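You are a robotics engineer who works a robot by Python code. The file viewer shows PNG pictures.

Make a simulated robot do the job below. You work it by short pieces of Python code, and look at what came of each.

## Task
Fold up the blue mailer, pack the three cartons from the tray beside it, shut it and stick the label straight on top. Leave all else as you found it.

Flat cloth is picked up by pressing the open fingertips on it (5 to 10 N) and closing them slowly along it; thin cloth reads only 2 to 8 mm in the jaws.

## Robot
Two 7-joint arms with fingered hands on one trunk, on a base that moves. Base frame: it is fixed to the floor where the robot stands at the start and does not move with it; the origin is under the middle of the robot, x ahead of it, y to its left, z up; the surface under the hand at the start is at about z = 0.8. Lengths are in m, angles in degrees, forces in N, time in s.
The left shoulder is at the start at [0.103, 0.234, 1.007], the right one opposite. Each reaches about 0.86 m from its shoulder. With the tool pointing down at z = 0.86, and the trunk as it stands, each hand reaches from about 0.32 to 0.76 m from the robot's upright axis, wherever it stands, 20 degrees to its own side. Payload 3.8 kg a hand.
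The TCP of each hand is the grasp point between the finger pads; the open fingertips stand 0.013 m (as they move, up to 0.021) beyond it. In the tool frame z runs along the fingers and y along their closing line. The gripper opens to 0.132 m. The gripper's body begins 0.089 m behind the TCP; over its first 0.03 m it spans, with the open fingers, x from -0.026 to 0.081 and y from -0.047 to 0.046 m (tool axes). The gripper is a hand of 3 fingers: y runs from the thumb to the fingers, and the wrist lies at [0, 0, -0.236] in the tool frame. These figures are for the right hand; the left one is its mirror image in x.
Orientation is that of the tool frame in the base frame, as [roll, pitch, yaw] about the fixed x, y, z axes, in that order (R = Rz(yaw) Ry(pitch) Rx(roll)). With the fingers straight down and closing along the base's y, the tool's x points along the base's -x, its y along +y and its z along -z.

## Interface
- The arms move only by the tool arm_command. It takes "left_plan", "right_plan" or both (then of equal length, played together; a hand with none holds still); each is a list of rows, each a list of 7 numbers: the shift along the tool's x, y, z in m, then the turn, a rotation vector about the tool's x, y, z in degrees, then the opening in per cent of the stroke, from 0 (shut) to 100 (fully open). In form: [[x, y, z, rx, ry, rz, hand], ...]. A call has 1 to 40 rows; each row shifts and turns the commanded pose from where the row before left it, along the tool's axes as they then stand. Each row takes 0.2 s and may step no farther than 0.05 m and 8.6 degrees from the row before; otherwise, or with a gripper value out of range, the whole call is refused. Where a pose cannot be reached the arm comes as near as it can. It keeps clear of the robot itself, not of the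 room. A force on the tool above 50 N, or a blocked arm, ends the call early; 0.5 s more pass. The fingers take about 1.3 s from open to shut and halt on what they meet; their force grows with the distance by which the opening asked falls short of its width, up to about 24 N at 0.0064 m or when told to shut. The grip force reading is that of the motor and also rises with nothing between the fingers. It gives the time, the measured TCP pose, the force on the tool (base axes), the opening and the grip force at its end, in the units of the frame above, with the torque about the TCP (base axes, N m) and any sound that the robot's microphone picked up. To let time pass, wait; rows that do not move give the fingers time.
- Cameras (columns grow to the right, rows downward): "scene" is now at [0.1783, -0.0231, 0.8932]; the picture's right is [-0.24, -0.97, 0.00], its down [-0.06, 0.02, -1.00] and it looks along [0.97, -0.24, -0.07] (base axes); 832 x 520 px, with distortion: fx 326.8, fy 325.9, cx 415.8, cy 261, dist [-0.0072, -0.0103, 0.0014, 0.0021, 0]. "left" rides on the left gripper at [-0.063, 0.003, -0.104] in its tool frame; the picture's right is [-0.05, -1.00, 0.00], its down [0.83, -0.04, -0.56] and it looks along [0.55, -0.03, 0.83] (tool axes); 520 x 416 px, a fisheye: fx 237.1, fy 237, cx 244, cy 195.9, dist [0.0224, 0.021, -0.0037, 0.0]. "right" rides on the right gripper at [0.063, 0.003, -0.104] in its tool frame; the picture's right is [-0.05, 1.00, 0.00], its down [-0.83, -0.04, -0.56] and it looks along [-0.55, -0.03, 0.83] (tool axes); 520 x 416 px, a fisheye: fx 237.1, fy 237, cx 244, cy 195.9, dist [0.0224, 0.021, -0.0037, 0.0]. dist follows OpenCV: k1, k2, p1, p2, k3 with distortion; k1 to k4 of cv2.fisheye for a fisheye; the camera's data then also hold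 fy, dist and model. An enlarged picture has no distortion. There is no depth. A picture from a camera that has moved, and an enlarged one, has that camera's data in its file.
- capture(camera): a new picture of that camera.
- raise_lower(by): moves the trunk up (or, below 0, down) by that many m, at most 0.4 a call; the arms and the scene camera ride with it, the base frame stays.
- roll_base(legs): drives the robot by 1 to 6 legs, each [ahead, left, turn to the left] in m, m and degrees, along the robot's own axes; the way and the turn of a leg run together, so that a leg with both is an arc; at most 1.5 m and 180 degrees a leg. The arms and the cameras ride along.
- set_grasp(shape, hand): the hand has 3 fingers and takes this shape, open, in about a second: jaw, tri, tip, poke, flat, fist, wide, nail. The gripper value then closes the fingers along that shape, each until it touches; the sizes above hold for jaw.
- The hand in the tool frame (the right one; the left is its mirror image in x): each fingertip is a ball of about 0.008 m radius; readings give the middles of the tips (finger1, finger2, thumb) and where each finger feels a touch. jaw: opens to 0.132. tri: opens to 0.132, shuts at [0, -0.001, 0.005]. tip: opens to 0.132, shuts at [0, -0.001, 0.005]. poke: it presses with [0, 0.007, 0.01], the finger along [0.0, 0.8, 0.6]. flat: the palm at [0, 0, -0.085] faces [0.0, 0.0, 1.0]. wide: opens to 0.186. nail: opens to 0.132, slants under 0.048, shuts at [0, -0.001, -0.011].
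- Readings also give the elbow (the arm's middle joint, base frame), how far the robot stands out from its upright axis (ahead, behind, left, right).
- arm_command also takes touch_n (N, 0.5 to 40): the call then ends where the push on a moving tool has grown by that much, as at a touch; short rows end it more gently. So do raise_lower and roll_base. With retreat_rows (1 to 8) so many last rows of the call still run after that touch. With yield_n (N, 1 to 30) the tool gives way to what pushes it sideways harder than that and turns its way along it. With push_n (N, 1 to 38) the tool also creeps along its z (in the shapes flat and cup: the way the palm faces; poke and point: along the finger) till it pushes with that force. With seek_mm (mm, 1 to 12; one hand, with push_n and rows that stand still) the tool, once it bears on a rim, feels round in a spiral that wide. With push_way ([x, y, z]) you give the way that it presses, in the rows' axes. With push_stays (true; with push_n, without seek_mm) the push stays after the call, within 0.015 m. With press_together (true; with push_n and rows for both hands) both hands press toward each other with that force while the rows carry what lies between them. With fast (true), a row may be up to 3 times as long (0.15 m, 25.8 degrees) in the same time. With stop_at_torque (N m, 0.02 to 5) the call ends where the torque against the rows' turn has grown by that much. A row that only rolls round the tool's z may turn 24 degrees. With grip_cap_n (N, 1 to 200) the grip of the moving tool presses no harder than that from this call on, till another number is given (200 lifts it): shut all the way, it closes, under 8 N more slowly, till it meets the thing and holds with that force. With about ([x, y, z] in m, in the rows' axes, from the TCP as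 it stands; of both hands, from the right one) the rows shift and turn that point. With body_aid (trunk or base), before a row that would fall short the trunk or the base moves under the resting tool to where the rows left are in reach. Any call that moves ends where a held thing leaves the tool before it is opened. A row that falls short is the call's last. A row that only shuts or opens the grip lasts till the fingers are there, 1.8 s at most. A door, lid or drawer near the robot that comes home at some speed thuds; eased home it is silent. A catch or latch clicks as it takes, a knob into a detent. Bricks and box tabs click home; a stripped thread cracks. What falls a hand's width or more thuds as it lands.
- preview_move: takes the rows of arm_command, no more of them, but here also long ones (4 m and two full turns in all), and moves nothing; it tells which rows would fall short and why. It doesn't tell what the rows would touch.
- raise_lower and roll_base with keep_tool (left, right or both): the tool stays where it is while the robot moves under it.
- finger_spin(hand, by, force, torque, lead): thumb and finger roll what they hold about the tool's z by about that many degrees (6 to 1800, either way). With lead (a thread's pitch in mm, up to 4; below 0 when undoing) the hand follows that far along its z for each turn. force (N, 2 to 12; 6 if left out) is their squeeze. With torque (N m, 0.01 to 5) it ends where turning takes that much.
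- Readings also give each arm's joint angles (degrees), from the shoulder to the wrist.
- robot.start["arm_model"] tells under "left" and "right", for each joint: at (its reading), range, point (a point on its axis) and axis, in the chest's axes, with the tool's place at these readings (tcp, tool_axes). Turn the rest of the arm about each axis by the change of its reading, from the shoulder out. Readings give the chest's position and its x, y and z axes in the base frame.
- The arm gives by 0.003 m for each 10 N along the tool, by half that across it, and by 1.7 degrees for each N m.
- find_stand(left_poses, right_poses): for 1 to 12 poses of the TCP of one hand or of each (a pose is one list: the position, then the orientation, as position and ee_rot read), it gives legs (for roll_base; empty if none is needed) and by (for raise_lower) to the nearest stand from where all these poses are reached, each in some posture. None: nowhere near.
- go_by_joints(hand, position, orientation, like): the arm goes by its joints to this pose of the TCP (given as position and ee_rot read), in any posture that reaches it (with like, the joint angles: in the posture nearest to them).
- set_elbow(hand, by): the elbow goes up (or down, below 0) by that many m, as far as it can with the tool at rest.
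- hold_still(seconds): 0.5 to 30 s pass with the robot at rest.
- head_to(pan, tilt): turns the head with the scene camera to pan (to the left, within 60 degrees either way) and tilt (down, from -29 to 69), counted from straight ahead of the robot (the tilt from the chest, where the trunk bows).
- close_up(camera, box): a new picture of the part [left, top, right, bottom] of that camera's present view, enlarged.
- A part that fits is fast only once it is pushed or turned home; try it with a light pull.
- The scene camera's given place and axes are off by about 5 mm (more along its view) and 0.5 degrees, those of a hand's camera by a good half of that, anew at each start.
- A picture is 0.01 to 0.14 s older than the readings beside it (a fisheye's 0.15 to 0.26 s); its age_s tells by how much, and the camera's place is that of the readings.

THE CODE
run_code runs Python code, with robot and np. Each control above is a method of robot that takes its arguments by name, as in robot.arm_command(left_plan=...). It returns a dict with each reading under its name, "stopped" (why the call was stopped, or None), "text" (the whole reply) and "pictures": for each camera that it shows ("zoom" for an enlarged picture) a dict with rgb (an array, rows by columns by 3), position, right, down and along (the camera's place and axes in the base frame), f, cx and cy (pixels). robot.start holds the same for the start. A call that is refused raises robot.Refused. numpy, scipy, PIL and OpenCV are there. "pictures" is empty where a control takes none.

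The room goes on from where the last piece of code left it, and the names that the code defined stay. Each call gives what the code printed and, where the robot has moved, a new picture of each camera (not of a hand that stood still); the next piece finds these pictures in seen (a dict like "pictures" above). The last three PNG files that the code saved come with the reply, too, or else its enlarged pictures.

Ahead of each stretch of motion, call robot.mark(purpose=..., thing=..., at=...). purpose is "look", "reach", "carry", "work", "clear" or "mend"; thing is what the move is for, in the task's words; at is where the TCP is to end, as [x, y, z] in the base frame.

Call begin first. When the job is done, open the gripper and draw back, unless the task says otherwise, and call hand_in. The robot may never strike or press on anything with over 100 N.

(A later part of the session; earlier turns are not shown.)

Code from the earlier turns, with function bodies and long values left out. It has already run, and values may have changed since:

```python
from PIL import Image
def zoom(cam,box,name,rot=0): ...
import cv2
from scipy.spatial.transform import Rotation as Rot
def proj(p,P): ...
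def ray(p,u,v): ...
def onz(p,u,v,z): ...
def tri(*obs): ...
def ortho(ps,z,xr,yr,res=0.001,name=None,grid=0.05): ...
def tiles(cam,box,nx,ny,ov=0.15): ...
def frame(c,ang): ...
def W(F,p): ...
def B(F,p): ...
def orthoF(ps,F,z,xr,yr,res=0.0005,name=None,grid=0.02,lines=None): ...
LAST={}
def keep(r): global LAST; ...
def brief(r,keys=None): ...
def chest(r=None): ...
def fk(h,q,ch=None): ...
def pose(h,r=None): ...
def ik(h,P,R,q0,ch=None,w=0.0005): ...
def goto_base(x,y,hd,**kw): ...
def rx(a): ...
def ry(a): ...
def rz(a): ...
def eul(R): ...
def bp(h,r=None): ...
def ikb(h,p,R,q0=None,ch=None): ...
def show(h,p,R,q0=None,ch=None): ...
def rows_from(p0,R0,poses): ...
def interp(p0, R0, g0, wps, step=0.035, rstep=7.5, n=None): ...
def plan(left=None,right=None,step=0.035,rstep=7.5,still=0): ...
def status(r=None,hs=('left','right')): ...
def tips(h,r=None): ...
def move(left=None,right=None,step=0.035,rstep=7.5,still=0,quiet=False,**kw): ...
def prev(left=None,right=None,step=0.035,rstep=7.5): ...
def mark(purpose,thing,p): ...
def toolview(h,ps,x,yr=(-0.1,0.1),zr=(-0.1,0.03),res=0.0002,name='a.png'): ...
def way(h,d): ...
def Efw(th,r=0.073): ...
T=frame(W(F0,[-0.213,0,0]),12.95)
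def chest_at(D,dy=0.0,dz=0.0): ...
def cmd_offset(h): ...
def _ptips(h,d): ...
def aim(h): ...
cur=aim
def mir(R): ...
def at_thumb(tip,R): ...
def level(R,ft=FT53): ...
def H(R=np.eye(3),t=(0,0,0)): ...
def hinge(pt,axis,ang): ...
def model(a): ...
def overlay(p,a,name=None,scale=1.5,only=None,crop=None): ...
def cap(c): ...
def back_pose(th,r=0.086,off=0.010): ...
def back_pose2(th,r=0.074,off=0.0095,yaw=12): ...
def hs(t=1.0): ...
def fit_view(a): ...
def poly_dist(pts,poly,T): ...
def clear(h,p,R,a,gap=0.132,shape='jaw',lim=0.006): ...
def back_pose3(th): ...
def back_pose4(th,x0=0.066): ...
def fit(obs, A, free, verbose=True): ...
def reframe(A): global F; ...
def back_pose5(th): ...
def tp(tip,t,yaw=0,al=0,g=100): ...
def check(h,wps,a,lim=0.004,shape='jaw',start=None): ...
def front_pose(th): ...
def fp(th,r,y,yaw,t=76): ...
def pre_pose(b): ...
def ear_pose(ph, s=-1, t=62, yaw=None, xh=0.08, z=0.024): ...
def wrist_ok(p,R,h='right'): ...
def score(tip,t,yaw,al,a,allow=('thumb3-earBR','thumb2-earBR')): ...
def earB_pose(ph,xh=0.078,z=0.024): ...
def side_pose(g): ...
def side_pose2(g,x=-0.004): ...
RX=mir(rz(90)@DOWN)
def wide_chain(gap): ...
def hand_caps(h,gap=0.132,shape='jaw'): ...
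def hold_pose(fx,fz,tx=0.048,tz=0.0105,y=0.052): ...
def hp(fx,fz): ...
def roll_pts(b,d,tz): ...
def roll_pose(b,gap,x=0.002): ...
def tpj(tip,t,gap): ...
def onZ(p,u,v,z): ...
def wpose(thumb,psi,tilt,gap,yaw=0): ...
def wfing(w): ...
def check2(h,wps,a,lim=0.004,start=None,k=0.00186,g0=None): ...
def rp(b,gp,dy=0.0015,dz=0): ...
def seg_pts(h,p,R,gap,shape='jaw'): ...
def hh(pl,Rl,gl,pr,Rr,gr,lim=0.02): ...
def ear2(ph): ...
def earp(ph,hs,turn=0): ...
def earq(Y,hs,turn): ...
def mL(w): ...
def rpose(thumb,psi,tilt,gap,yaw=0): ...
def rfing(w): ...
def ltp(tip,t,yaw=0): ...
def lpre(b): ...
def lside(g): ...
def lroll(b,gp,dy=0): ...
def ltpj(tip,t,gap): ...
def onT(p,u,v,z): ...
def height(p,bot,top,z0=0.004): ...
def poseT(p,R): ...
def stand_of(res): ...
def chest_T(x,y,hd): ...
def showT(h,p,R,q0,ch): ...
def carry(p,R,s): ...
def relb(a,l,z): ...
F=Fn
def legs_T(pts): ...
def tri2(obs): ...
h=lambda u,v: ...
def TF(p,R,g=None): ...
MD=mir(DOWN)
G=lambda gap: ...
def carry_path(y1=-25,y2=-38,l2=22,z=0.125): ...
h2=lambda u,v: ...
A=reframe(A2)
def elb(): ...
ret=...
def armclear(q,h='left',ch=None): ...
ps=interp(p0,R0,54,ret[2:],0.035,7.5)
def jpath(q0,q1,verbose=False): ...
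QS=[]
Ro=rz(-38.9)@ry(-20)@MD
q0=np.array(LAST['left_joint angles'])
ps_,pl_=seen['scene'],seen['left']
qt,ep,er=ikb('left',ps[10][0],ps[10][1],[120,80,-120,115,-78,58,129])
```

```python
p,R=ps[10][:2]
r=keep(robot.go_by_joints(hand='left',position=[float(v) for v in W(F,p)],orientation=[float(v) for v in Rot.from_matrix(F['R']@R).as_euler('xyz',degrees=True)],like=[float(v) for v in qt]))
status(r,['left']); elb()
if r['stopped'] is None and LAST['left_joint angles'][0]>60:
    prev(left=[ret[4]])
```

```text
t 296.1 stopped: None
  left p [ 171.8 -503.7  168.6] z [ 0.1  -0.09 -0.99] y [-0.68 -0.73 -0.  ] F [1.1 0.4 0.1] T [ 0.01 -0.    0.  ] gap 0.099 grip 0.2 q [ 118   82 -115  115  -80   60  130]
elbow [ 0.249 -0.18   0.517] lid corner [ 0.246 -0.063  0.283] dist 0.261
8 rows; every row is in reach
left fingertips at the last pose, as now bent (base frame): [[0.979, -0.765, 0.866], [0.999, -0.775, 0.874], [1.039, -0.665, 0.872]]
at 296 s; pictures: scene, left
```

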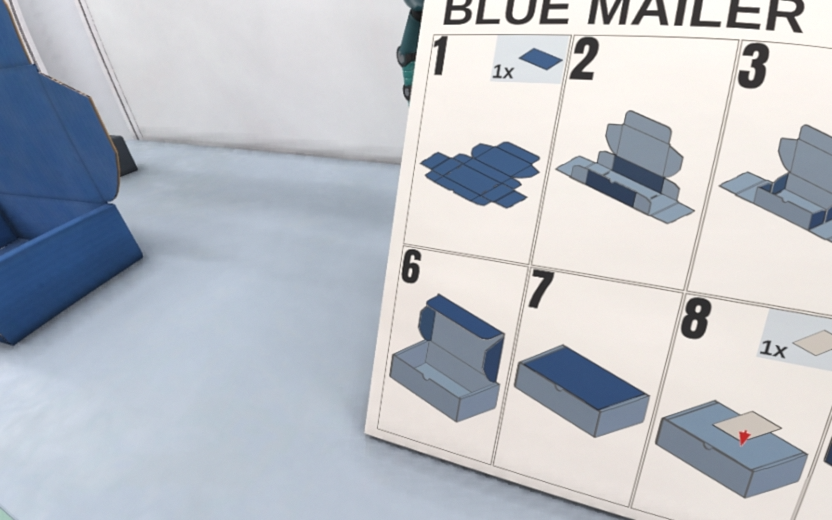

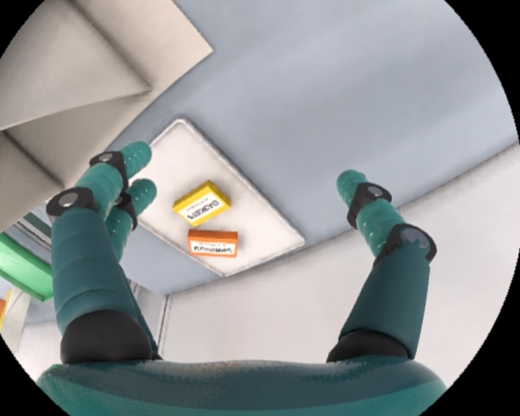

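```python
s2=cap('scene')
print(ps_['position'],seen['scene']['position'],s2['position'],ps_['along'],s2['along'])
a=cv2.cvtColor(ps_['rgb'],cv2.COLOR_RGB2GRAY).astype(np.float32); 
for nm,pp in (('seen',seen['scene']),('now',s2)):
    b=cv2.cvtColor(pp['rgb'],cv2.COLOR_RGB2GRAY).astype(np.float32)
    for n,(x0,y0,x1,y1) in dict(box=(0,180,160,360),cardtop=(440,0,800,110),cardmid=(420,130,800,260),cardbot=(350,380,560,500)).items():
        print(nm,n,np.round(cv2.phaseCorrelate(a[y0:y1,x0:x1],b[y0:y1,x0:x1])[0],2))
print(LAST['text'])
```

```text
[ 0.4952 -0.7295  1.0419] [ 0.4953 -0.7296  1.0435] [ 0.4953 -0.7296  1.0435] [ 0.6974  0.4116 -0.5867] [ 0.6974  0.4117 -0.5867]
seen box [0.72 1.02]
seen cardtop [-0.76  3.77]
seen cardmid [-0.3   2.06]
seen cardbot [-0.08  1.14]
now box [0.74 1.  ]
now cardtop [-0.77  3.78]
now cardmid [-0.3   2.05]
now cardbot [-0.08  1.13]
time: 296.1
left_position: [0.8179, -0.579, 0.9686]
left_ee_rot: [-180.0, -7.9, -25.1]
left_contact_force: [0.9, 0.7, 0.1]
left_torque: [0.01, 0.0, 0.0]
left_finger_gap: 0.099
left_grasp_force: 0.2
left_shape: wide
left_fingertips: [[-0.0118, 0.0581, 0.006], [0.0124, 0.058, 0.0057], [0.0003, -0.0591, 0.0037]]
left_joint angles: [117.9, 82.5, -115.0, 115.3, -80.5, 60.5, 130.1]
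left_elbow: [0.637, -0.3332, 1.317]
right_position: [0.5385, -1.164, 0.9497]
right_ee_rot: [-179.9, 15.1, 178.1]
right_contact_force: [-0.3, 0.2, -0.2]
right_torque: [-0.01, 0.01, 0.0]
right_finger_gap: 0.0788
right_grasp_force: 0.0
right_shape: jaw
right_fingertips: [[0.0123, 0.0471, 0.005], [-0.0124, 0.047, 0.0054], [0.0001, -0.0479, 0.0045]]
right_joint angles: [40.6, 111.2, -40.2, 140.0, 86.4, -56.7, -50.7]
right_elbow: [0.2257, -1.287, 1.2821]
trunk travel left (down, up): [-0.471, 0.011]
robot x, y, heading: [0.3169, -0.7486, -15.4]
stands out: [0.47, 0.28, 0.564, 0.623]
chest position: [0.3051, -0.7444, 1.1755]
chest axes: [[0.9503, -0.261, -0.1695], [0.2648, 0.9643, 0.0001], [0.1634, -0.045, 0.9855]]
head pan, tilt: [45.9, 35.9]
at 296 s; pictures: none, as the robot has not moved
```

```python
p_far=cap('left')
move(left=[TF([0.535,-0.643,0.07],Ro,G(0.104))],step=0.035,still=2); elb()
p_near=cap('left')
def rectT(c,L,Wd,ang,z):
    return np.array([[c[0],c[1],z]])+np.array([[-L/2,-Wd/2,0],[L/2,-Wd/2,0],[L/2,Wd/2,0],[-L/2,Wd/2,0]])@rz(ang).T
def drawT(p,polys,name,scale=3,crop=None):
    im=cv2.resize(p['rgb'],None,fx=scale,fy=scale,interpolation=cv2.INTER_CUBIC)
    for poly in polys:
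        q=np.vstack([np.linspace(poly[i],poly[(i+1)%len(poly)],8) for i in range(len(poly))])
        uv=proj(p,W(T,q)); cv2.polylines(im,[np.round(((uv+0.5)*scale-0.5)*8).astype(np.int32)],False,(0,255,0),1,cv2.LINE_AA,3)
    if crop: im=im[int(crop[1]*scale):int(crop[3]*scale),int(crop[0]*scale):int(crop[2]*scale)]
    Image.fromarray(im).save(name)
drawT(p_near,[rectT((0.553,-0.658),0.0545,0.085,-38.9,0.021),rectT((0.468,-0.6105),0.05,0.0745,0,0.021)],'o1.png',3,(80,30,420,330))
```

```text
t 298.4 stopped: None
  left p [ 321.6 -700.8   70.4] z [ 0.24 -0.24 -0.94] y [-0.69 -0.73  0.  ] F [-0.1  0.1  0.6] T [-0.02  0.02  0.01] gap 0.103 grip 0.1 q [  97   44 -106   59  -76   48  114]
   left_mean force : [0.07, -0.16, -0.1]
   right_mean force : [0.09, 0.21, 0.19]
   left joints allow a turn about the tool's z of : [280.0, -60.0]
elbow [ 0.303 -0.373  0.406] lid corner [ 0.246 -0.063  0.283] dist 0.338
at 298 s; pictures: scene, left, o1.png
```

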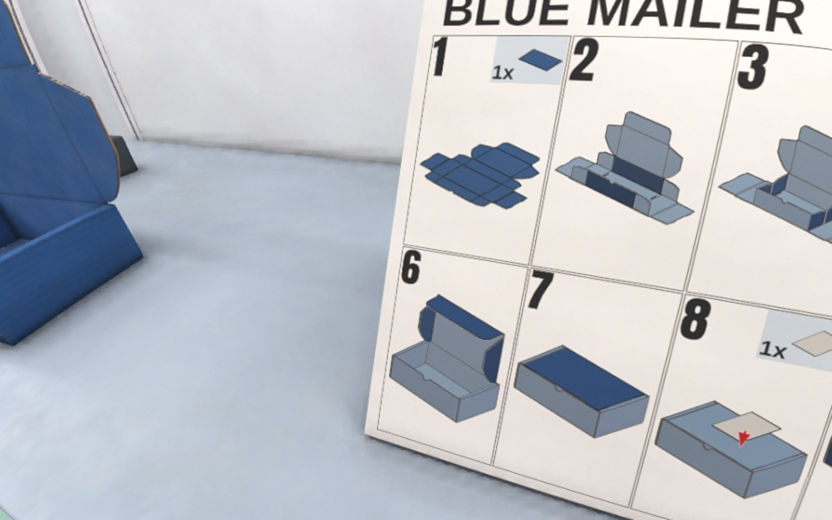

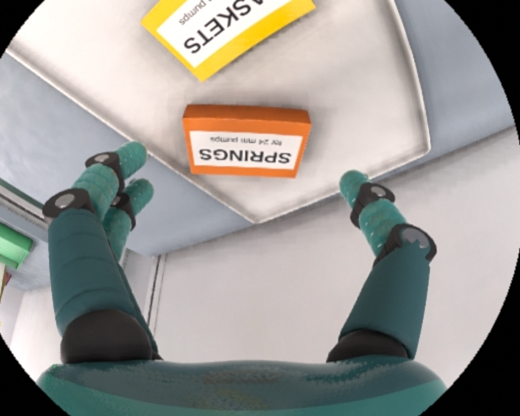

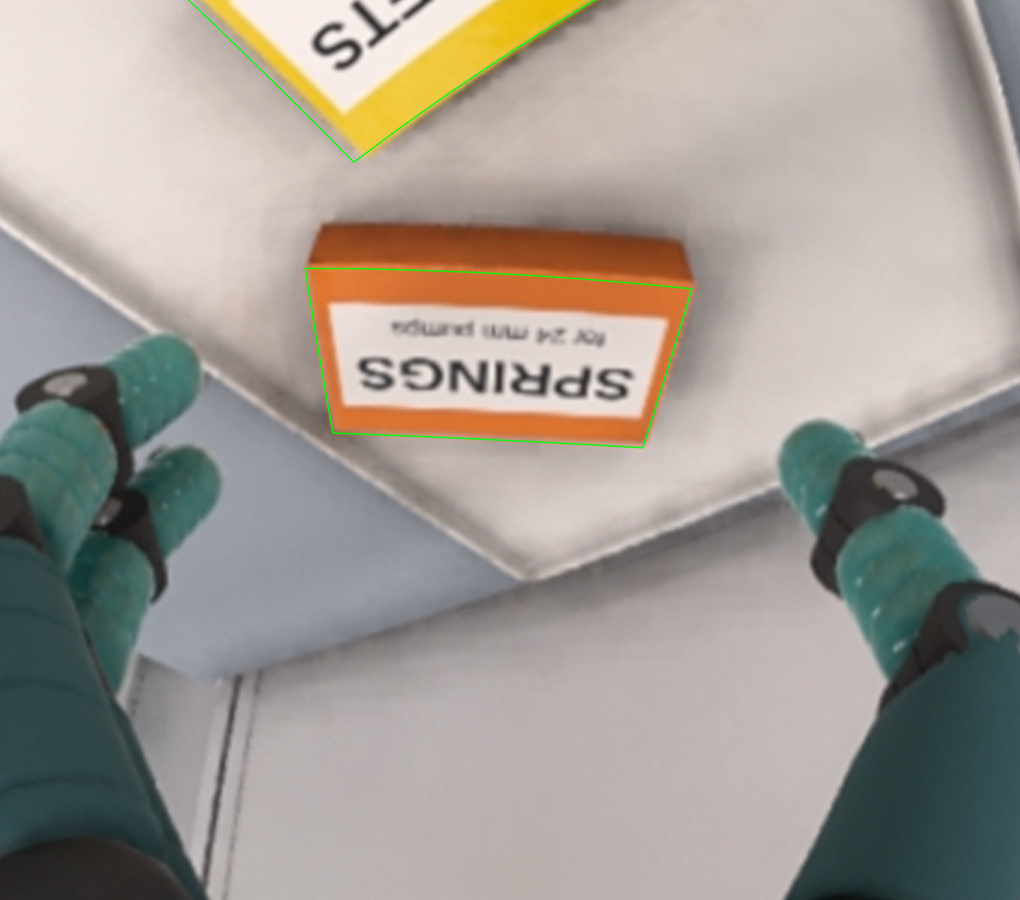

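```python
f=lambda u,v:((u+0.5)/3-0.5+80,(v+0.5)/3-0.5+30)
for z in (0.019,0.021,0.024):
    print(z,[onT(p_near,*f(u,v),z).tolist() for u,v in ((306,268),(693,285),(644,446),(333,432))])
for z in (0.0,0.002,0.004):
    print('bottom',z,[onT(p_near,*f(u,v),z).tolist() for u,v in ((322,224),(683,242))])
for lean in (0,5,10,14):
    R=rz(-38.9)@ry(-lean)@MD
    print(lean); prev(left=[TF([0.553,-0.658,0.019],R)])
    print(np.round(ikb('left',*TF([0.553,-0.658,0.019],R)[:2])[0]))
```

```text
0.019 [[0.506, -0.675, 0.019], [0.559, -0.607, 0.019], [0.603, -0.642, 0.019], [0.549, -0.71, 0.019]]
0.021 [[0.505, -0.674, 0.021], [0.558, -0.607, 0.021], [0.601, -0.641, 0.021], [0.547, -0.708, 0.021]]
0.024 [[0.504, -0.672, 0.024], [0.556, -0.607, 0.024], [0.597, -0.64, 0.024], [0.545, -0.705, 0.024]]
bottom 0.0 [[0.506, -0.675, 0.0], [0.561, -0.607, 0.0]]
bottom 0.002 [[0.505, -0.674, 0.002], [0.559, -0.607, 0.002]]
bottom 0.004 [[0.505, -0.673, 0.004], [0.558, -0.606, 0.004]]
0
3 rows; left hand would fall short: row 2, 3 (row 2: the arm is stretched; short by 0.009 m and 3.0 degrees; the last pose is in reach with the trunk moved by -0.1 m; with body_aid the robot looks for a place from which the rows are in reach)
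left fingertips at the last pose, as now bent (base frame): [[1.004, -0.779, 0.814], [1.025, -0.79, 0.813], [1.068, -0.676, 0.815]]
[ 89.  19. -92.  11. -74.  69.  88.]
5
3 rows; left hand would fall short: row 2, 3 (row 2: the arm is stretched; short by 0.004 m and 1.0 degrees; the last pose is in reach with the trunk moved by -0.05 m; with body_aid the robot looks for a place from which the rows are in reach)
left fingertips at the last pose, as now bent (base frame): [[1.004, -0.779, 0.813], [1.026, -0.79, 0.814], [1.068, -0.676, 0.815]]
[ 88.  20. -91.  11. -74.  66.  87.]
10
2 rows; left hand would fall short: row 2 (row 2: the arm is stretched; short by 0.012 m and 2.0 degrees; the last pose is in reach with the trunk moved by -0.1 m; with body_aid the robot looks for a place from which the rows are in reach)
left fingertips at the last pose, as now bent (base frame): [[1.005, -0.78, 0.812], [1.026, -0.79, 0.816], [1.068, -0.676, 0.816]]
[ 88.  20. -91.  11. -73.  64.  87.]
14
2 rows; every row is in reach
left fingertips at the last pose, as now bent (base frame): [[1.005, -0.78, 0.812], [1.026, -0.79, 0.816], [1.068, -0.676, 0.816]]
[ 88.  20. -97.  12. -67.  61.  87.]
at 298 s; pictures: scene
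```

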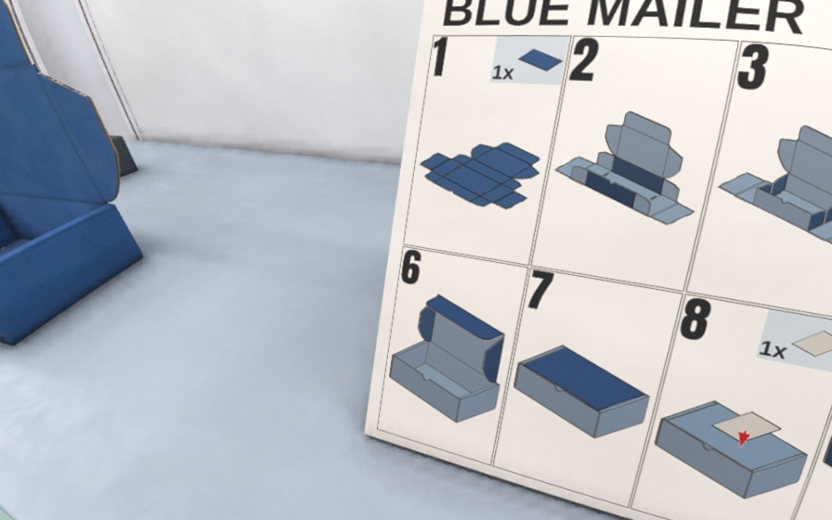

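```python
print('rim',[onT(p_near,*f(u,v),0.012).tolist() for u,v in ((0,213),(200,365),(400,490),(528,580))])
Ro=rz(-38.5)@ry(-16)@MD
oc=np.array([0.5528-0.001,-0.6575+0.001,0.0])
move(left=[TF(oc+[0,0,0.036],Ro,G(0.102))],step=0.03,quiet=True)
move(left=[TF(oc+[0,0,0.019],Ro,G(0.102))],step=0.004,touch_n=2.0)
print(np.round(B(T,W(F,tips('left'))),4))
```

```text
rim [[0.444, -0.727, 0.012], [0.512, -0.727, 0.012], [0.586, -0.719, 0.012], [0.656, -0.717, 0.012]]
t 301.0 stopped: stopped in row 5 (left hand): the force on the tool changed by as much as was asked; the commanded pose now lies on the row's line, as far along as the tool got
  left p [ 336.7 -715.6   20.4] z [ 0.2  -0.19 -0.96] y [-0.69 -0.72  0.  ] F [1.  0.2 2. ] T [-0.08  0.09 -0.02] gap 0.1012 grip 0.0 q [  90   28 -100   29  -69   55   96]
   left_touch : [[-0.016, 0.063, 0.0146], None, None]
   left joints allow a turn about the tool's z of : [270.0, -80.0]
   stopped in row 5 (left hand) : the force on the tool changed by as much as was asked; the commanded pose now lies on the row's line, as far along as the tool got
[[ 0.5076 -0.6975  0.0128]
 [ 0.5251 -0.7117  0.019 ]
 [ 0.5906 -0.6118  0.0168]]
at 301 s; pictures: scene, left
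```

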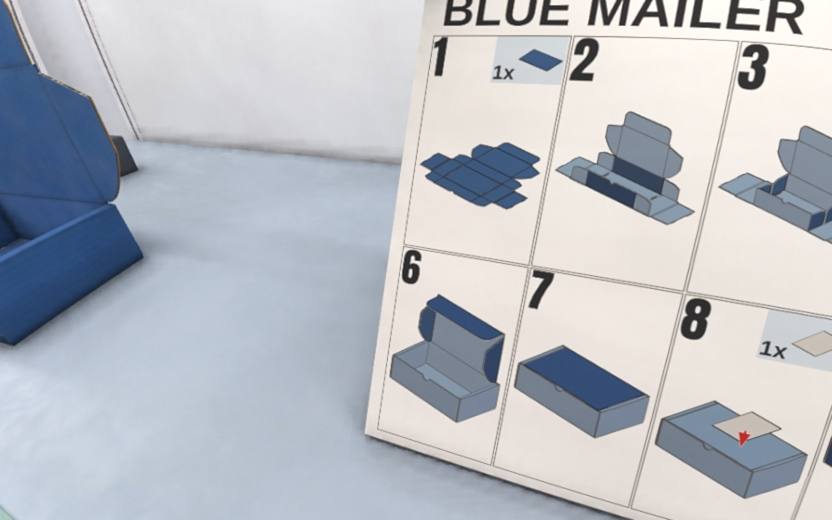

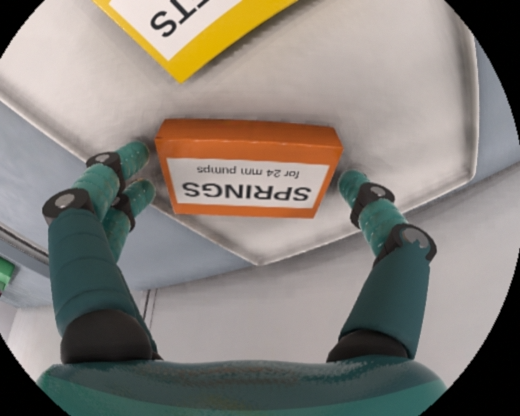

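```python
p,R=cur('left')
move(left=[(p+[0,0,0.0006],R,G(0.075))],still=4,grip_cap_n=10)
print(np.round(B(T,W(F,tips('left'))),4))
p_g=cap('left')
if LAST['left_finger_gap']>0.079 and LAST['left_grasp_force']>4:
    mark('carry','orange carton',[0.042,-0.036,0.02])
    p,R=cur('left'); pT=B(T,W(F,p))
    move(left=[(p+[0,0,0.015],R,None),TF([pT[0]-0.02,pT[1]+0.016,0.075],Ro)],step=0.02,still=2)
```

```text
t 302.8 stopped: None
  left p [ 337.  -715.7   22.5] z [ 0.2  -0.19 -0.96] y [-0.69 -0.72  0.  ] F [-1.  -0.1  1. ] T [-0.01  0.01 -0.02] gap 0.0774 grip 9.8 q [  90   29 -100   30  -69   55   96]
   left_mean force : [-0.12, -0.34, 0.65]
   left_touch : [[-0.0128, 0.041, 0.007], [0.0111, 0.0391, 0.005], [-0.0003, -0.0456, 0.0031]]
   right_mean force : [0.06, -0.05, 0.1]
   left joints allow a turn about the tool's z of : [270.0, -80.0]
[[ 0.5158 -0.687   0.0138]
 [ 0.5338 -0.7006  0.0214]
 [ 0.5857 -0.6176  0.0187]]
at 303 s; pictures: scene, left
```

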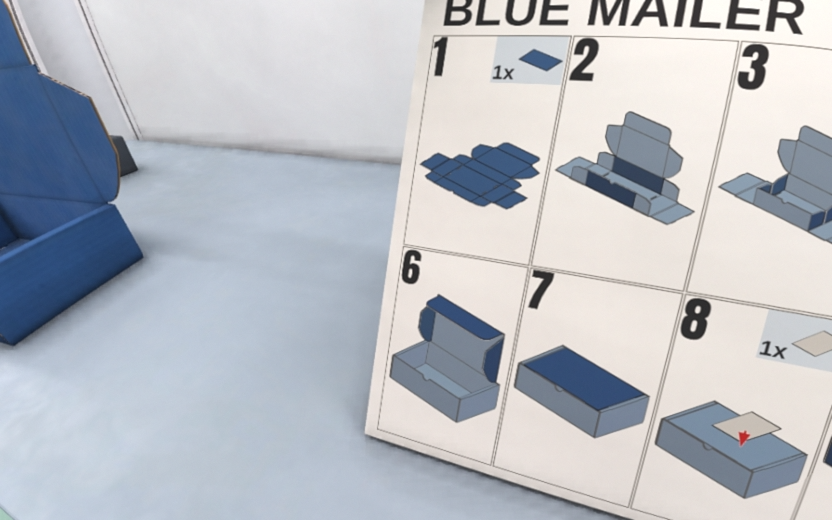

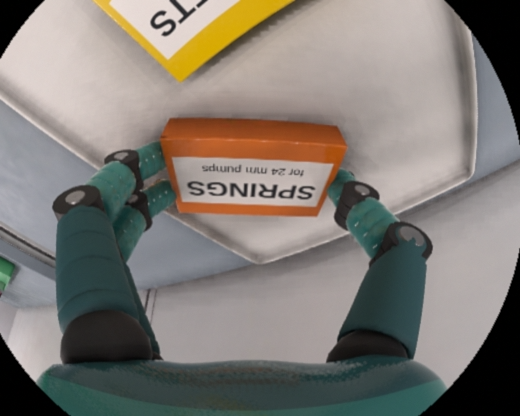

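```python
mark('carry','orange carton',[0.042,-0.036,0.02])
print(LAST['left_fingertips'])
p,R=cur('left'); pT=B(T,W(F,p))
move(left=[(p+[0,0,0.012],R,None),TF([pT[0]-0.022,pT[1]+0.018,0.075],Ro)],step=0.02,still=2)
p_l=cap('left')
print(LAST['left_fingertips'])
```

```text
[[-0.0119, 0.046, 0.0056], [0.0118, 0.0453, 0.0046], [0.0001, -0.0519, 0.004]]
t 304.1 stopped: None
  left p [ 316.4 -696.7   73.9] z [ 0.2  -0.19 -0.96] y [-0.69 -0.72 -0.  ] F [-0.2 -1.  -0.6] T [ 0.03 -0.03  0.01] gap 0.0775 grip 10.2 q [  97   42 -104   55  -74   53  110]
   left_mean force : [-0.61, 0.6, -0.68]
   left_touch : [[-0.0115, 0.0401, 0.0046], [0.0109, 0.0395, 0.006], [0.0008, -0.0455, 0.0037]]
   right_mean force : [0.39, 0.06, -0.46]
   left joints allow a turn about the tool's z of : [280.0, -60.0]
[[-0.0123, 0.0452, 0.0053], [0.0115, 0.045, 0.0062], [0.0001, -0.0519, 0.004]]
at 304 s; pictures: scene, left
```

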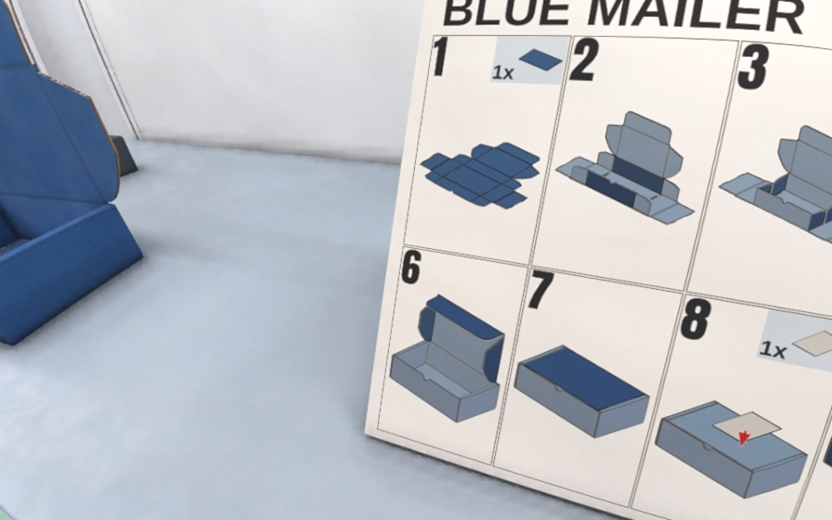

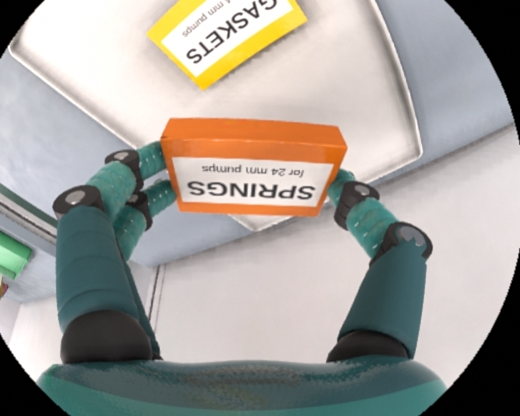

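```python
# carton pose in the tool frame
Rg=F['R'].T@T['R']@Ro
for Y in (-0.036,-0.032,-0.028):
    for tilt in (0,3,6):
        R=rx(-tilt)@ry(-16)@MD
        print(Y,tilt,np.round(R[:,2],2),clear('left',[0.040,Y+0.003,0.021],R,A,0.082,'jaw',0.008),clear('left',[0.040,Y+0.003,0.021],R,A,0.092,'jaw',0.008))
cp=carry_path()
Rp=ry(-16)@MD
def sim(wps,q0=None,start=None,step=0.03):
    q=np.array(LAST['left_joint angles']) if q0 is None else q0
    for i,(p,R,g) in enumerate(interp(*(start or cur('left')),50,[(a,b,50) for a,b,_ in wps],step,7)):
        q,ep,er=ikb('left',p,R,q); d,P,E,z=armclear(q)
        print(i,np.round(P,3),np.round(q).astype(int),'elbow',np.round(E,3),'clear %.3f err %.4f'%(d,ep))
cp2=[(p,R@ry(0),g) for p,R,g in cp]
wp=cp+[(np.array([0.01,-0.033,0.125]),Rp,None)]
sim(wp); prev(left=wp)
```

```text
-0.036 0 [ 0.28  0.   -0.96] {'fing3-floor': 2, 'fing3-table': 5, 'thumb3-floor': 6} {'fing1-innerR': 7, 'fing2-innerR': 7, 'fing3-floor': 2, 'fing3-table': 5, 'thumb3-floor': 6}
-0.036 3 [ 0.28 -0.05 -0.96] {'fing3-floor': 5, 'fing3-table': 8, 'thumb3-floor': 3, 'thumb3-table': 6} {'fing3-floor': 5, 'thumb3-floor': 3, 'thumb3-table': 6}
-0.036 6 [ 0.28 -0.1  -0.96] {'fing3-floor': 8, 'thumb3-floor': 1, 'thumb3-table': 4} {'thumb3-floor': 0, 'thumb3-table': 3}
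-0.032 0 [ 0.28  0.   -0.96] {'fing3-floor': 2, 'fing3-table': 5, 'thumb3-floor': 6} {'fing3-floor': 2, 'fing3-table': 5, 'thumb3-floor': 6}
-0.032 3 [ 0.28 -0.05 -0.96] {'fing3-floor': 5, 'fing3-table': 8, 'thumb3-floor': 3, 'thumb3-table': 6} {'fing3-floor': 5, 'thumb3-floor': 3, 'thumb3-table': 6}
-0.032 6 [ 0.28 -0.1  -0.96] {'fing3-floor': 8, 'thumb3-floor': 1, 'thumb3-table': 4} {'thumb3-floor': 0, 'thumb3-table': 3}
-0.028 0 [ 0.28  0.   -0.96] {'fing3-floor': 2, 'fing3-table': 5, 'thumb3-floor': 6} {'fing3-floor': 2, 'fing3-table': 5, 'thumb3-floor': 6}
-0.028 3 [ 0.28 -0.05 -0.96] {'fing3-floor': 5, 'fing3-table': 8, 'thumb3-floor': 3, 'thumb3-table': 6} {'fing3-floor': 5, 'thumb3-floor': 3, 'thumb3-table': 6}
-0.028 6 [ 0.28 -0.1  -0.96] {'fing3-floor': 8, 'thumb3-floor': 1, 'thumb3-table': 4} {'thumb3-floor': 0, 'thumb3-table': 3}
0 [ 0.511 -0.62   0.079] [  99   47 -106   64  -75   53  116] elbow [ 0.303 -0.357  0.418] clear 0.300 err 0.0000
1 [ 0.492 -0.602  0.084] [ 101   51 -107   72  -76   53  121] elbow [ 0.304 -0.335  0.432] clear 0.297 err 0.0000
2 [ 0.473 -0.583  0.088] [ 102   55 -108   79  -76   53  125] elbow [ 0.302 -0.315  0.444] clear 0.293 err 0.0000
3 [ 0.454 -0.564  0.093] [ 103   59 -109   85  -77   53  128] elbow [ 0.299 -0.295  0.454] clear 0.285 err 0.0000
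4 [ 0.436 -0.545  0.097] [ 105   63 -110   91  -77   54  131] elbow [ 0.295 -0.276  0.463] clear 0.277 err 0.0000
5 [ 0.417 -0.526  0.102] [ 106   67 -111   96  -77   54  134] elbow [ 0.29  -0.257  0.471] clear 0.269 err 0.0000
6 [ 0.398 -0.508  0.106] [ 107   70 -112  101  -78   55  136] elbow [ 0.284 -0.238  0.478] clear 0.261 err 0.0000
7 [ 0.379 -0.489  0.111] [ 108   74 -112  106  -78   56  139] elbow [ 0.277 -0.219  0.483] clear 0.253 err 0.0000
8 [ 0.36  -0.47   0.115] [ 109   78 -113  111  -78   57  140] elbow [ 0.268 -0.2    0.487] clear 0.245 err 0.0000
9 [ 0.343 -0.447  0.116] [ 109   84 -114  117  -80   55  139] elbow [ 0.253 -0.169  0.489] clear 0.231 err 0.0000
10 [ 0.325 -0.424  0.118] [ 109   90 -115  122  -82   54  137] elbow [ 0.234 -0.139  0.488] clear 0.216 err 0.0000
11 [ 0.308 -0.401  0.119] [ 109   96 -115  127  -84   53  134] elbow [ 0.212 -0.11   0.485] clear 0.201 err 0.0000
12 [ 0.29  -0.379  0.121] [ 108  103 -116  131  -85   53  129] elbow [ 0.185 -0.083  0.482] clear 0.188 err 0.0000
13 [ 0.273 -0.356  0.122] [ 108  110 -117  135  -86   53  123] elbow [ 0.153 -0.057  0.477] clear 0.177 err 0.0000
14 [ 0.255 -0.333  0.124] [ 107  118 -117  138  -85   53  116] elbow [ 0.116 -0.035  0.471] clear 0.168 err 0.0000
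15 [ 0.238 -0.31   0.125] [ 106  126 -118  140  -84   54  108] elbow [ 0.076 -0.018  0.465] clear 0.161 err 0.0000
16 [ 0.22  -0.288  0.125] [ 104  133 -118  141  -82   55  101] elbow [ 0.036 -0.007  0.459] clear 0.156 err 0.0000
17 [ 0.202 -0.266  0.125] [ 103  140 -118  142  -81   56   94] elbow [-0.005 -0.002  0.455] clear 0.147 err 0.0000
18 [ 0.184 -0.244  0.125] [  98  146 -117  142  -77   56   85] elbow [-0.041 -0.004  0.462] clear 0.134 err 0.0000
19 [ 0.166 -0.222  0.125] [  70  146 -105  142  -62   40   67] elbow [-0.036 -0.033  0.54 ] clear 0.126 err 0.0000
20 [ 0.149 -0.2    0.123] [ 34 146 -90 141 -20  26  23] elbow [ 0.02  -0.092  0.61 ] clear 0.122 err 0.0023
21 [ 0.145 -0.173  0.119] [ 27 146 -90 137  -7  27  13] elbow [ 0.035 -0.103  0.617] clear 0.117 err 0.0062
22 [ 0.141 -0.145  0.118] [ 20 146 -90 135   5  28   4] elbow [ 0.052 -0.115  0.622] clear 0.118 err 0.0077
23 [ 0.135 -0.118  0.118] [ 12 146 -90 132  16  30  -4] elbow [ 0.069 -0.126  0.624] clear 0.124 err 0.0071
24 [ 0.129 -0.091  0.121] [  6 146 -90 129  24  33  -8] elbow [ 0.084 -0.135  0.623] clear 0.131 err 0.0048
25 [ 0.124 -0.065  0.124] [  0 146 -90 127  30  35 -10] elbow [ 0.098 -0.143  0.622] clear 0.138 err 0.0010
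26 [ 0.135 -0.05   0.124] [ -2 146 -90 127  41  34 -17] elbow [ 0.105 -0.146  0.62 ] clear 0.143 err 0.0016
27 [ 0.146 -0.035  0.124] [ -4 146 -90 128  52  32 -24] elbow [ 0.109 -0.149  0.619] clear 0.147 err 0.0015
28 [ 0.157 -0.02   0.124] [ -5 146 -90 128  63  31 -30] elbow [ 0.111 -0.15   0.618] clear 0.150 err 0.0006
29 [ 0.169 -0.005  0.125] [  0 146 -92 129  71  26 -35] elbow [ 0.099 -0.142  0.621] clear 0.151 err 0.0000
26 rows; every row is in reach
left fingertips at the last pose, as now bent (base frame): [[0.524, -0.226, 0.917], [0.546, -0.219, 0.922], [0.505, -0.131, 0.921]]
at 304 s; pictures: scene
```

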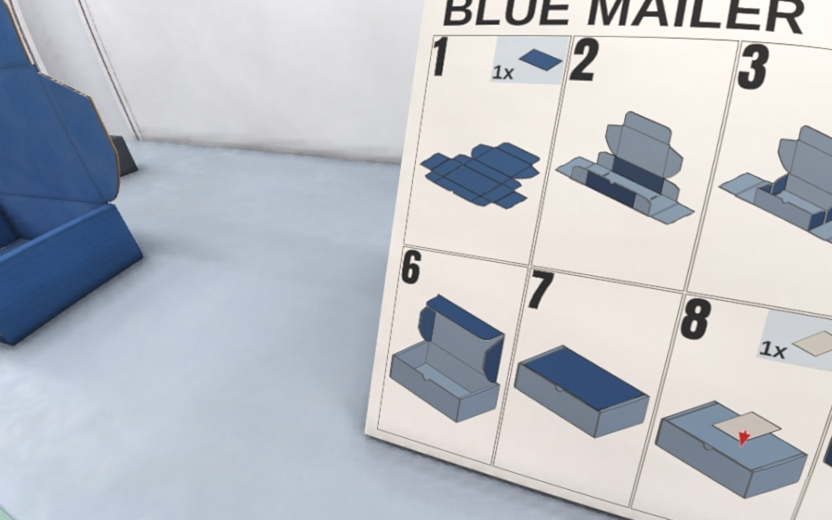

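```python
cp=carry_path(z=0.135)
cp[0]=TF([0.36,-0.47,0.125],rx(-5)@rz(-30)@ry(-8)@MD)
move(left=cp[:1],step=0.04,quiet=True); elb()
if B(T,LAST['left_elbow'])[2]>0.40 and LAST['stopped'] is None:
    wp=cp[1:]+[(np.array([0.005,-0.033,0.125]),Rp,None)]
    prev(left=wp)
    P_=plan(left=wp); r=robot.preview_move(**P_)
    if 'every row is in reach' in r['text']:
        move(left=wp,step=0.035,still=3); elb()
```

```text
elbow [ 0.254 -0.177  0.493] lid corner [ 0.246 -0.063  0.283] dist 0.239
19 rows; every row is in reach
left fingertips at the last pose, as now bent (base frame): [[0.519, -0.228, 0.917], [0.541, -0.221, 0.922], [0.5, -0.132, 0.921]]
t 312.6 stopped: None
  left p [  5.8 -33.8 126.3] z [ 0.28 -0.   -0.96] y [-0. -1.  0.] F [-0.2  0.3  0.1] T [-0.03 -0.02  0.02] gap 0.0774 grip 9.8 q [ -52   34   70  128 -105   90   97]
   left_mean force : [0.38, 0.24, -0.54]
   left_touch : [[-0.0116, 0.0404, 0.0054], [0.0114, 0.0395, 0.0061], [0.0002, -0.0469, 0.0027]]
   right_mean force : [0.22, -0.22, 0.18]
   left joints allow a turn about the tool's z of : [270.0, -80.0]
elbow [-0.186 -0.027  0.274] lid corner [ 0.246 -0.063  0.283] dist 0.434
at 313 s; pictures: scene, left
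```

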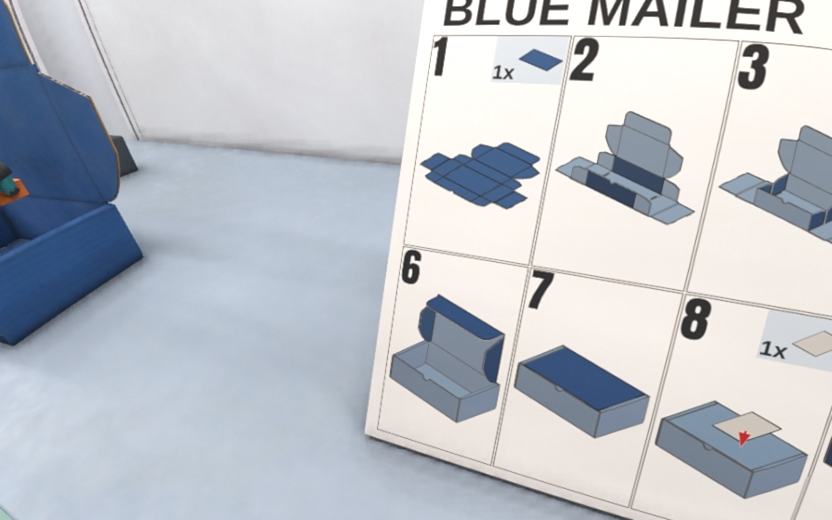

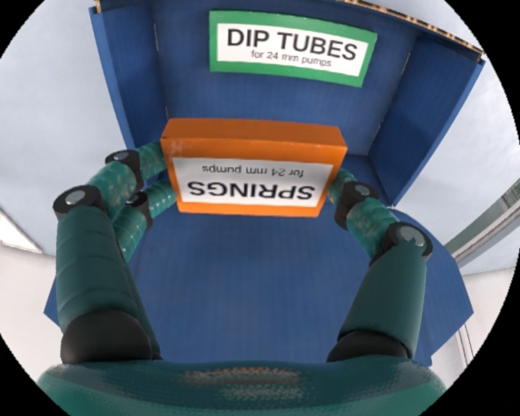

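```python
pb=cap('left')
im=overlay(pb,A,None,2,only=['floor','front','back','innerL','innerR','stripL','stripR','flapL','flapR'])
# planned place and the green carton
for poly,col in ((np.array([[-0.066,-0.065,0.02],[-0.016,-0.065,0.02],[-0.016,0.065,0.02],[-0.066,0.065,0.02]]),(255,0,0)),):
    q=np.vstack([np.linspace(poly[i],poly[(i+1)%4],8) for i in range(4)]); uv=proj(pb,W(F,q))
    cv2.polylines(im,[np.round(((uv+0.5)*2-0.5)*8).astype(np.int32)],False,col,1,cv2.LINE_AA,3)
Image.fromarray(im).save('o1.png')
```

```text
at 313 s; pictures: o1.png
```

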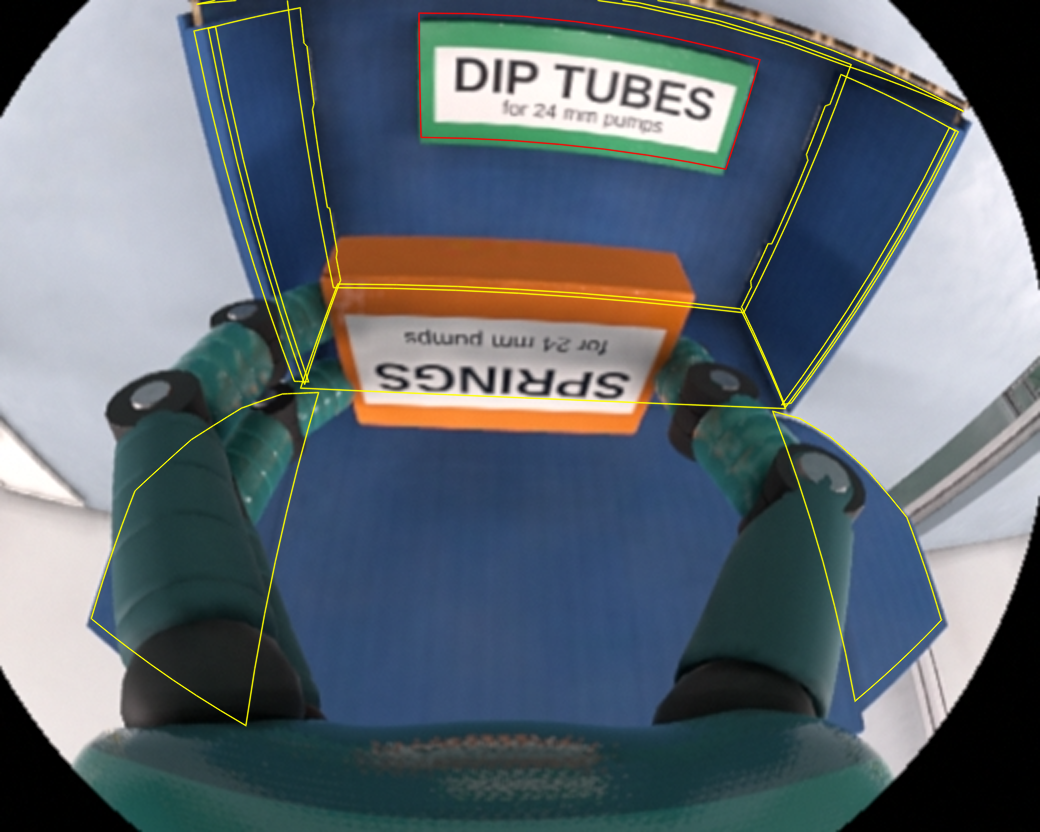

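```python
tgt=np.array([0.034,-0.036,0.0])
mark('carry','orange carton',tgt+[0,0,0.021])
check2('left',[(tgt+[-0.010,0,0.07],Rp,44),(tgt+[0,0,0.032],Rp,44)],A,0.008,g0=44)
move(left=[(tgt+[-0.010,0,0.07],Rp,None),(tgt+[0,0,0.032],Rp,None)],step=0.025,quiet=True)
move(left=[(tgt+[0,0,0.017],Rp,None)],step=0.004,touch_n=2.0)
```

```text
6 [ 0.029 -0.036  0.051] {'fing2-innerR': 8}
   7 [ 0.032 -0.036  0.042] {'fing1-stripR': 7, 'fing1-innerR': 5, 'fing2-stripR': 7, 'fing2-innerR': 6}
   8 [ 0.034 -0.036  0.032] {'fing1-innerR': 5, 'fing2-innerR': 6, 'fing1-stripR': 7, 'fing2-stripR': 7}
t 315.6 stopped: stopped in row 4 (left hand): the force on the tool changed by as much as was asked; the commanded pose now lies on the row's line, as far along as the tool got
  left p [ 33.6 -36.8  20.3] z [ 0.28 -0.   -0.96] y [-0. -1.  0.] F [-0.8  0.1  0. ] T [-0.02 -0.04 -0.01] gap 0.0773 grip 9.4 q [ -44   32   53  120 -119   81   94]
   left_touch : [[-0.012, 0.0407, 0.0049], [0.0115, 0.0384, 0.0055], [0.0002, -0.0459, 0.0021]]
   left joints allow a turn about the tool's z of : [280.0, -100.0]
   stopped in row 4 (left hand) : the force on the tool changed by as much as was asked; the commanded pose now lies on the row's line, as far along as the tool got
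at 316 s; pictures: scene, left
```

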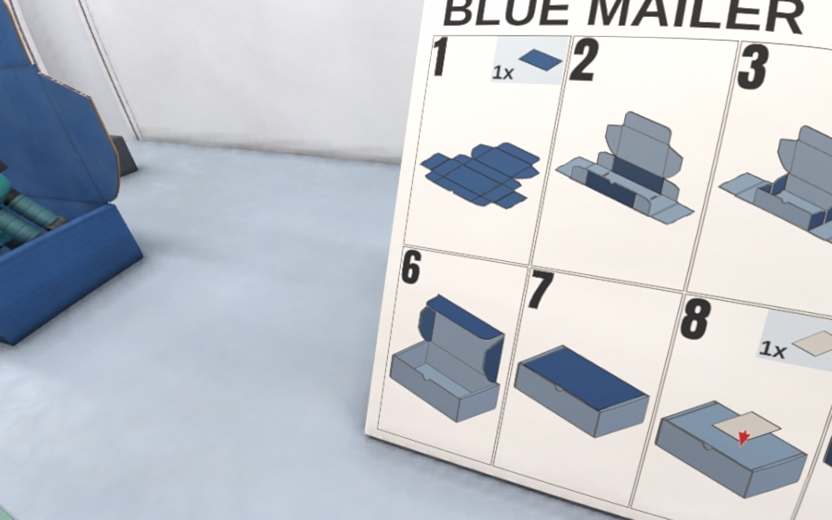

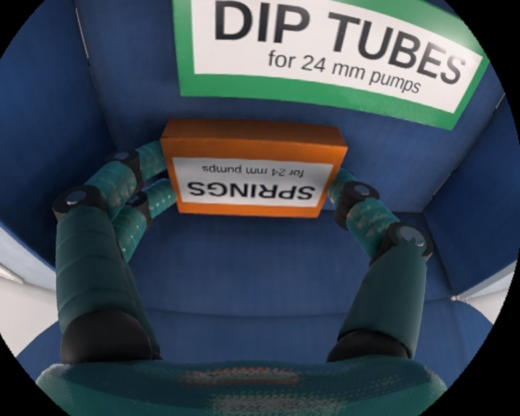

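```python
mark('clear','orange carton',[0.0,-0.034,0.125])
p,R=cur('left')
move(left=[(p+[0,0.0015,0.001],R,G(0.096))],still=4,quiet=True)
print(LAST['left_finger_gap'],LAST['left_touch'] if 'left_touch' in LAST else None)
if LAST['left_finger_gap']>0.091:
    move(left=[(p+[-0.004,0.003,0.03],R,None),(np.array([-0.005,-0.034,0.125]),R,G(0.09))],step=0.03,still=2)
    pb=cap('left'); overlay(pb,A,'o1.png',2,only=['floor','front','back','innerL','innerR','stripL','stripR','flapL','flapR']); elb()
```

```text
0.0964 None
t 318.5 stopped: None
  left p [ -3.9 -33.1 124.1] z [ 0.28 -0.   -0.96] y [-0. -1.  0.] F [-0.3 -0.2  1.2] T [0.   0.   0.03] gap 0.0896 grip 0.1 q [ -52   32   71  129 -105   92   96]
   left_mean force : [0.0, 0.01, 0.22]
   right_mean force : [0.14, 0.03, -0.21]
   left joints allow a turn about the tool's z of : [270.0, -80.0]
elbow [-0.197 -0.031  0.266] lid corner [ 0.246 -0.063  0.283] dist 0.444
at 319 s; pictures: scene, left, o1.png
```

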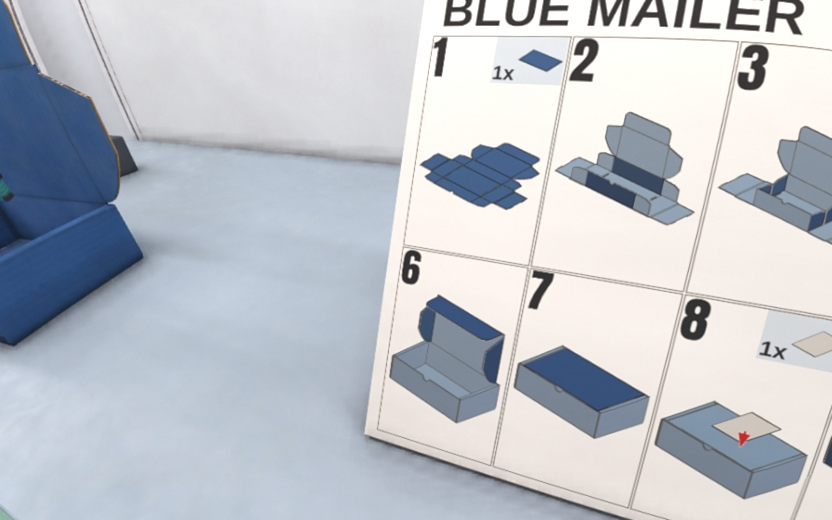

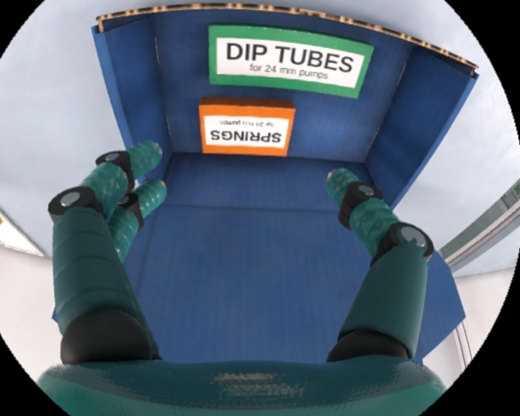

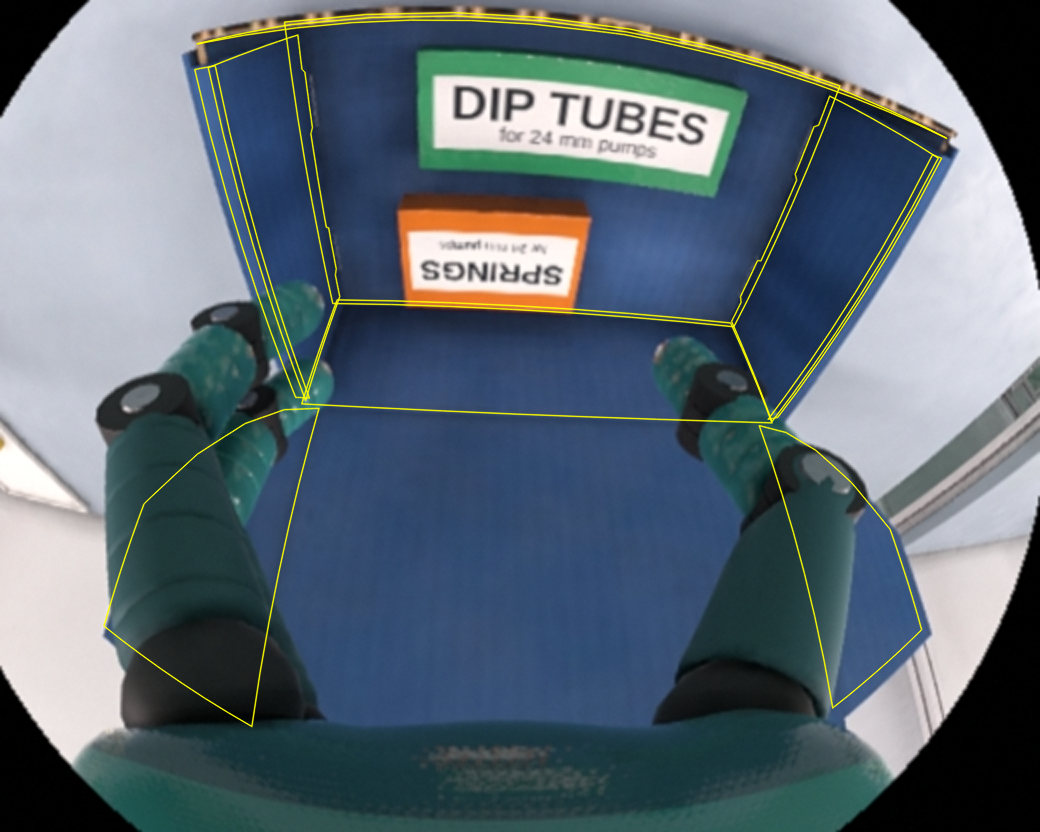

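```python
print(RX, np.allclose(RX,rz(-90)@MD))
print('orange',[np.round(B(F,onz(pb,u/2,v/2,0.82)),3).tolist() for u,v in ((399,211),(591,218),(573,309),(407,303))])
print('green',[np.round(B(F,onz(pb,u/2,v/2,0.82)),3).tolist() for u,v in ((417,50),(747,92),(715,196),(421,168))])
Ry=rx(-10)@RX
hov=TF([0.462,-0.595,0.075],Ry,G(0.07))
for z in (0.125,0.16):
  for l2 in (22,10):
    for y2,y3 in ((-38,-60),(-38,-40),(-55,-75)):
        wp=[(np.array([-0.042,-0.09,0.125]),rx(-l2*0.6)@rz(y2/2.5)@MD,G(0.07)),TF([0.148,-0.20,z],rx(-l2)@rz(y2)@MD),TF([0.238,-0.31,z],rx(-l2*0.75)@rz(y2)@MD),TF([0.37,-0.46,z],rx(-8)@rz(y3)@MD),hov]
        r=robot.preview_move(**plan(left=wp)); print(z,l2,y2,y3,r['text'][:200].split('\n')[0])
```

```text
[[ 2.22044605e-16 -1.00000000e+00  0.00000000e+00]
 [-1.00000000e+00 -2.22044605e-16  0.00000000e+00]
 [ 0.00000000e+00  0.00000000e+00 -1.00000000e+00]] True
orange [[0.008, -0.073, 0.02], [0.006, 0.012, 0.02], [0.06, 0.013, 0.02], [0.061, -0.073, 0.02]]
green [[-0.063, -0.063, 0.02], [-0.063, 0.066, 0.02], [-0.013, 0.067, 0.02], [-0.013, -0.063, 0.02]]
0.125 22 -38 -60 every row is in reach
0.125 22 -38 -40 every row is in reach
0.125 22 -55 -75 every row is in reach
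0.125 10 -38 -60 left hand would fall short: row 7, 20, 21, 22, 23 (row 7: joint 1, 4 at its end (1 is at the shoulder); short by 0.013 m and 2.0 degrees; another posture of the arm reaches the last pose; with body_ai
0.125 10 -38 -40 left hand would fall short: row 7, 21, 22, 23, 24, 25 (row 7: joint 1, 4 at its end (1 is at the shoulder); short by 0.013 m and 2.0 degrees; another posture of the arm reaches the last pose; with bod
0.125 10 -55 -75 left hand would fall short: row 10, 23, 24, 25, 26 (row 10: joint 1, 4 at its end (1 is at the shoulder); short by 0.012 m and 3.0 degrees; another posture of the arm reaches the last pose; with body_
0.16 22 -38 -60 every row is in reach
0.16 22 -38 -40 every row is in reach
0.16 22 -55 -75 every row is in reach
0.16 10 -38 -60 left hand would fall short: row 8, 22, 23, 24, 25 (row 8: joint 1, 4 at its end (1 is at the shoulder); short by 0.018 m and 3.0 degrees; another posture of the arm reaches the last pose; with body_ai
0.16 10 -38 -40 left hand would fall short: row 8, 22, 23, 24, 25, 26 (row 8: joint 1, 4 at its end (1 is at the shoulder); short by 0.018 m and 3.0 degrees; another posture of the arm reaches the last pose; with bod
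0.16 10 -55 -75 left hand would fall short: row 10, 24, 25, 26, 27 (row 10: joint 1, 4 at its end (1 is at the shoulder); short by 0.018 m and 5.0 degrees; another posture of the arm reaches the last pose; with body_
at 319 s; pictures: scene
```

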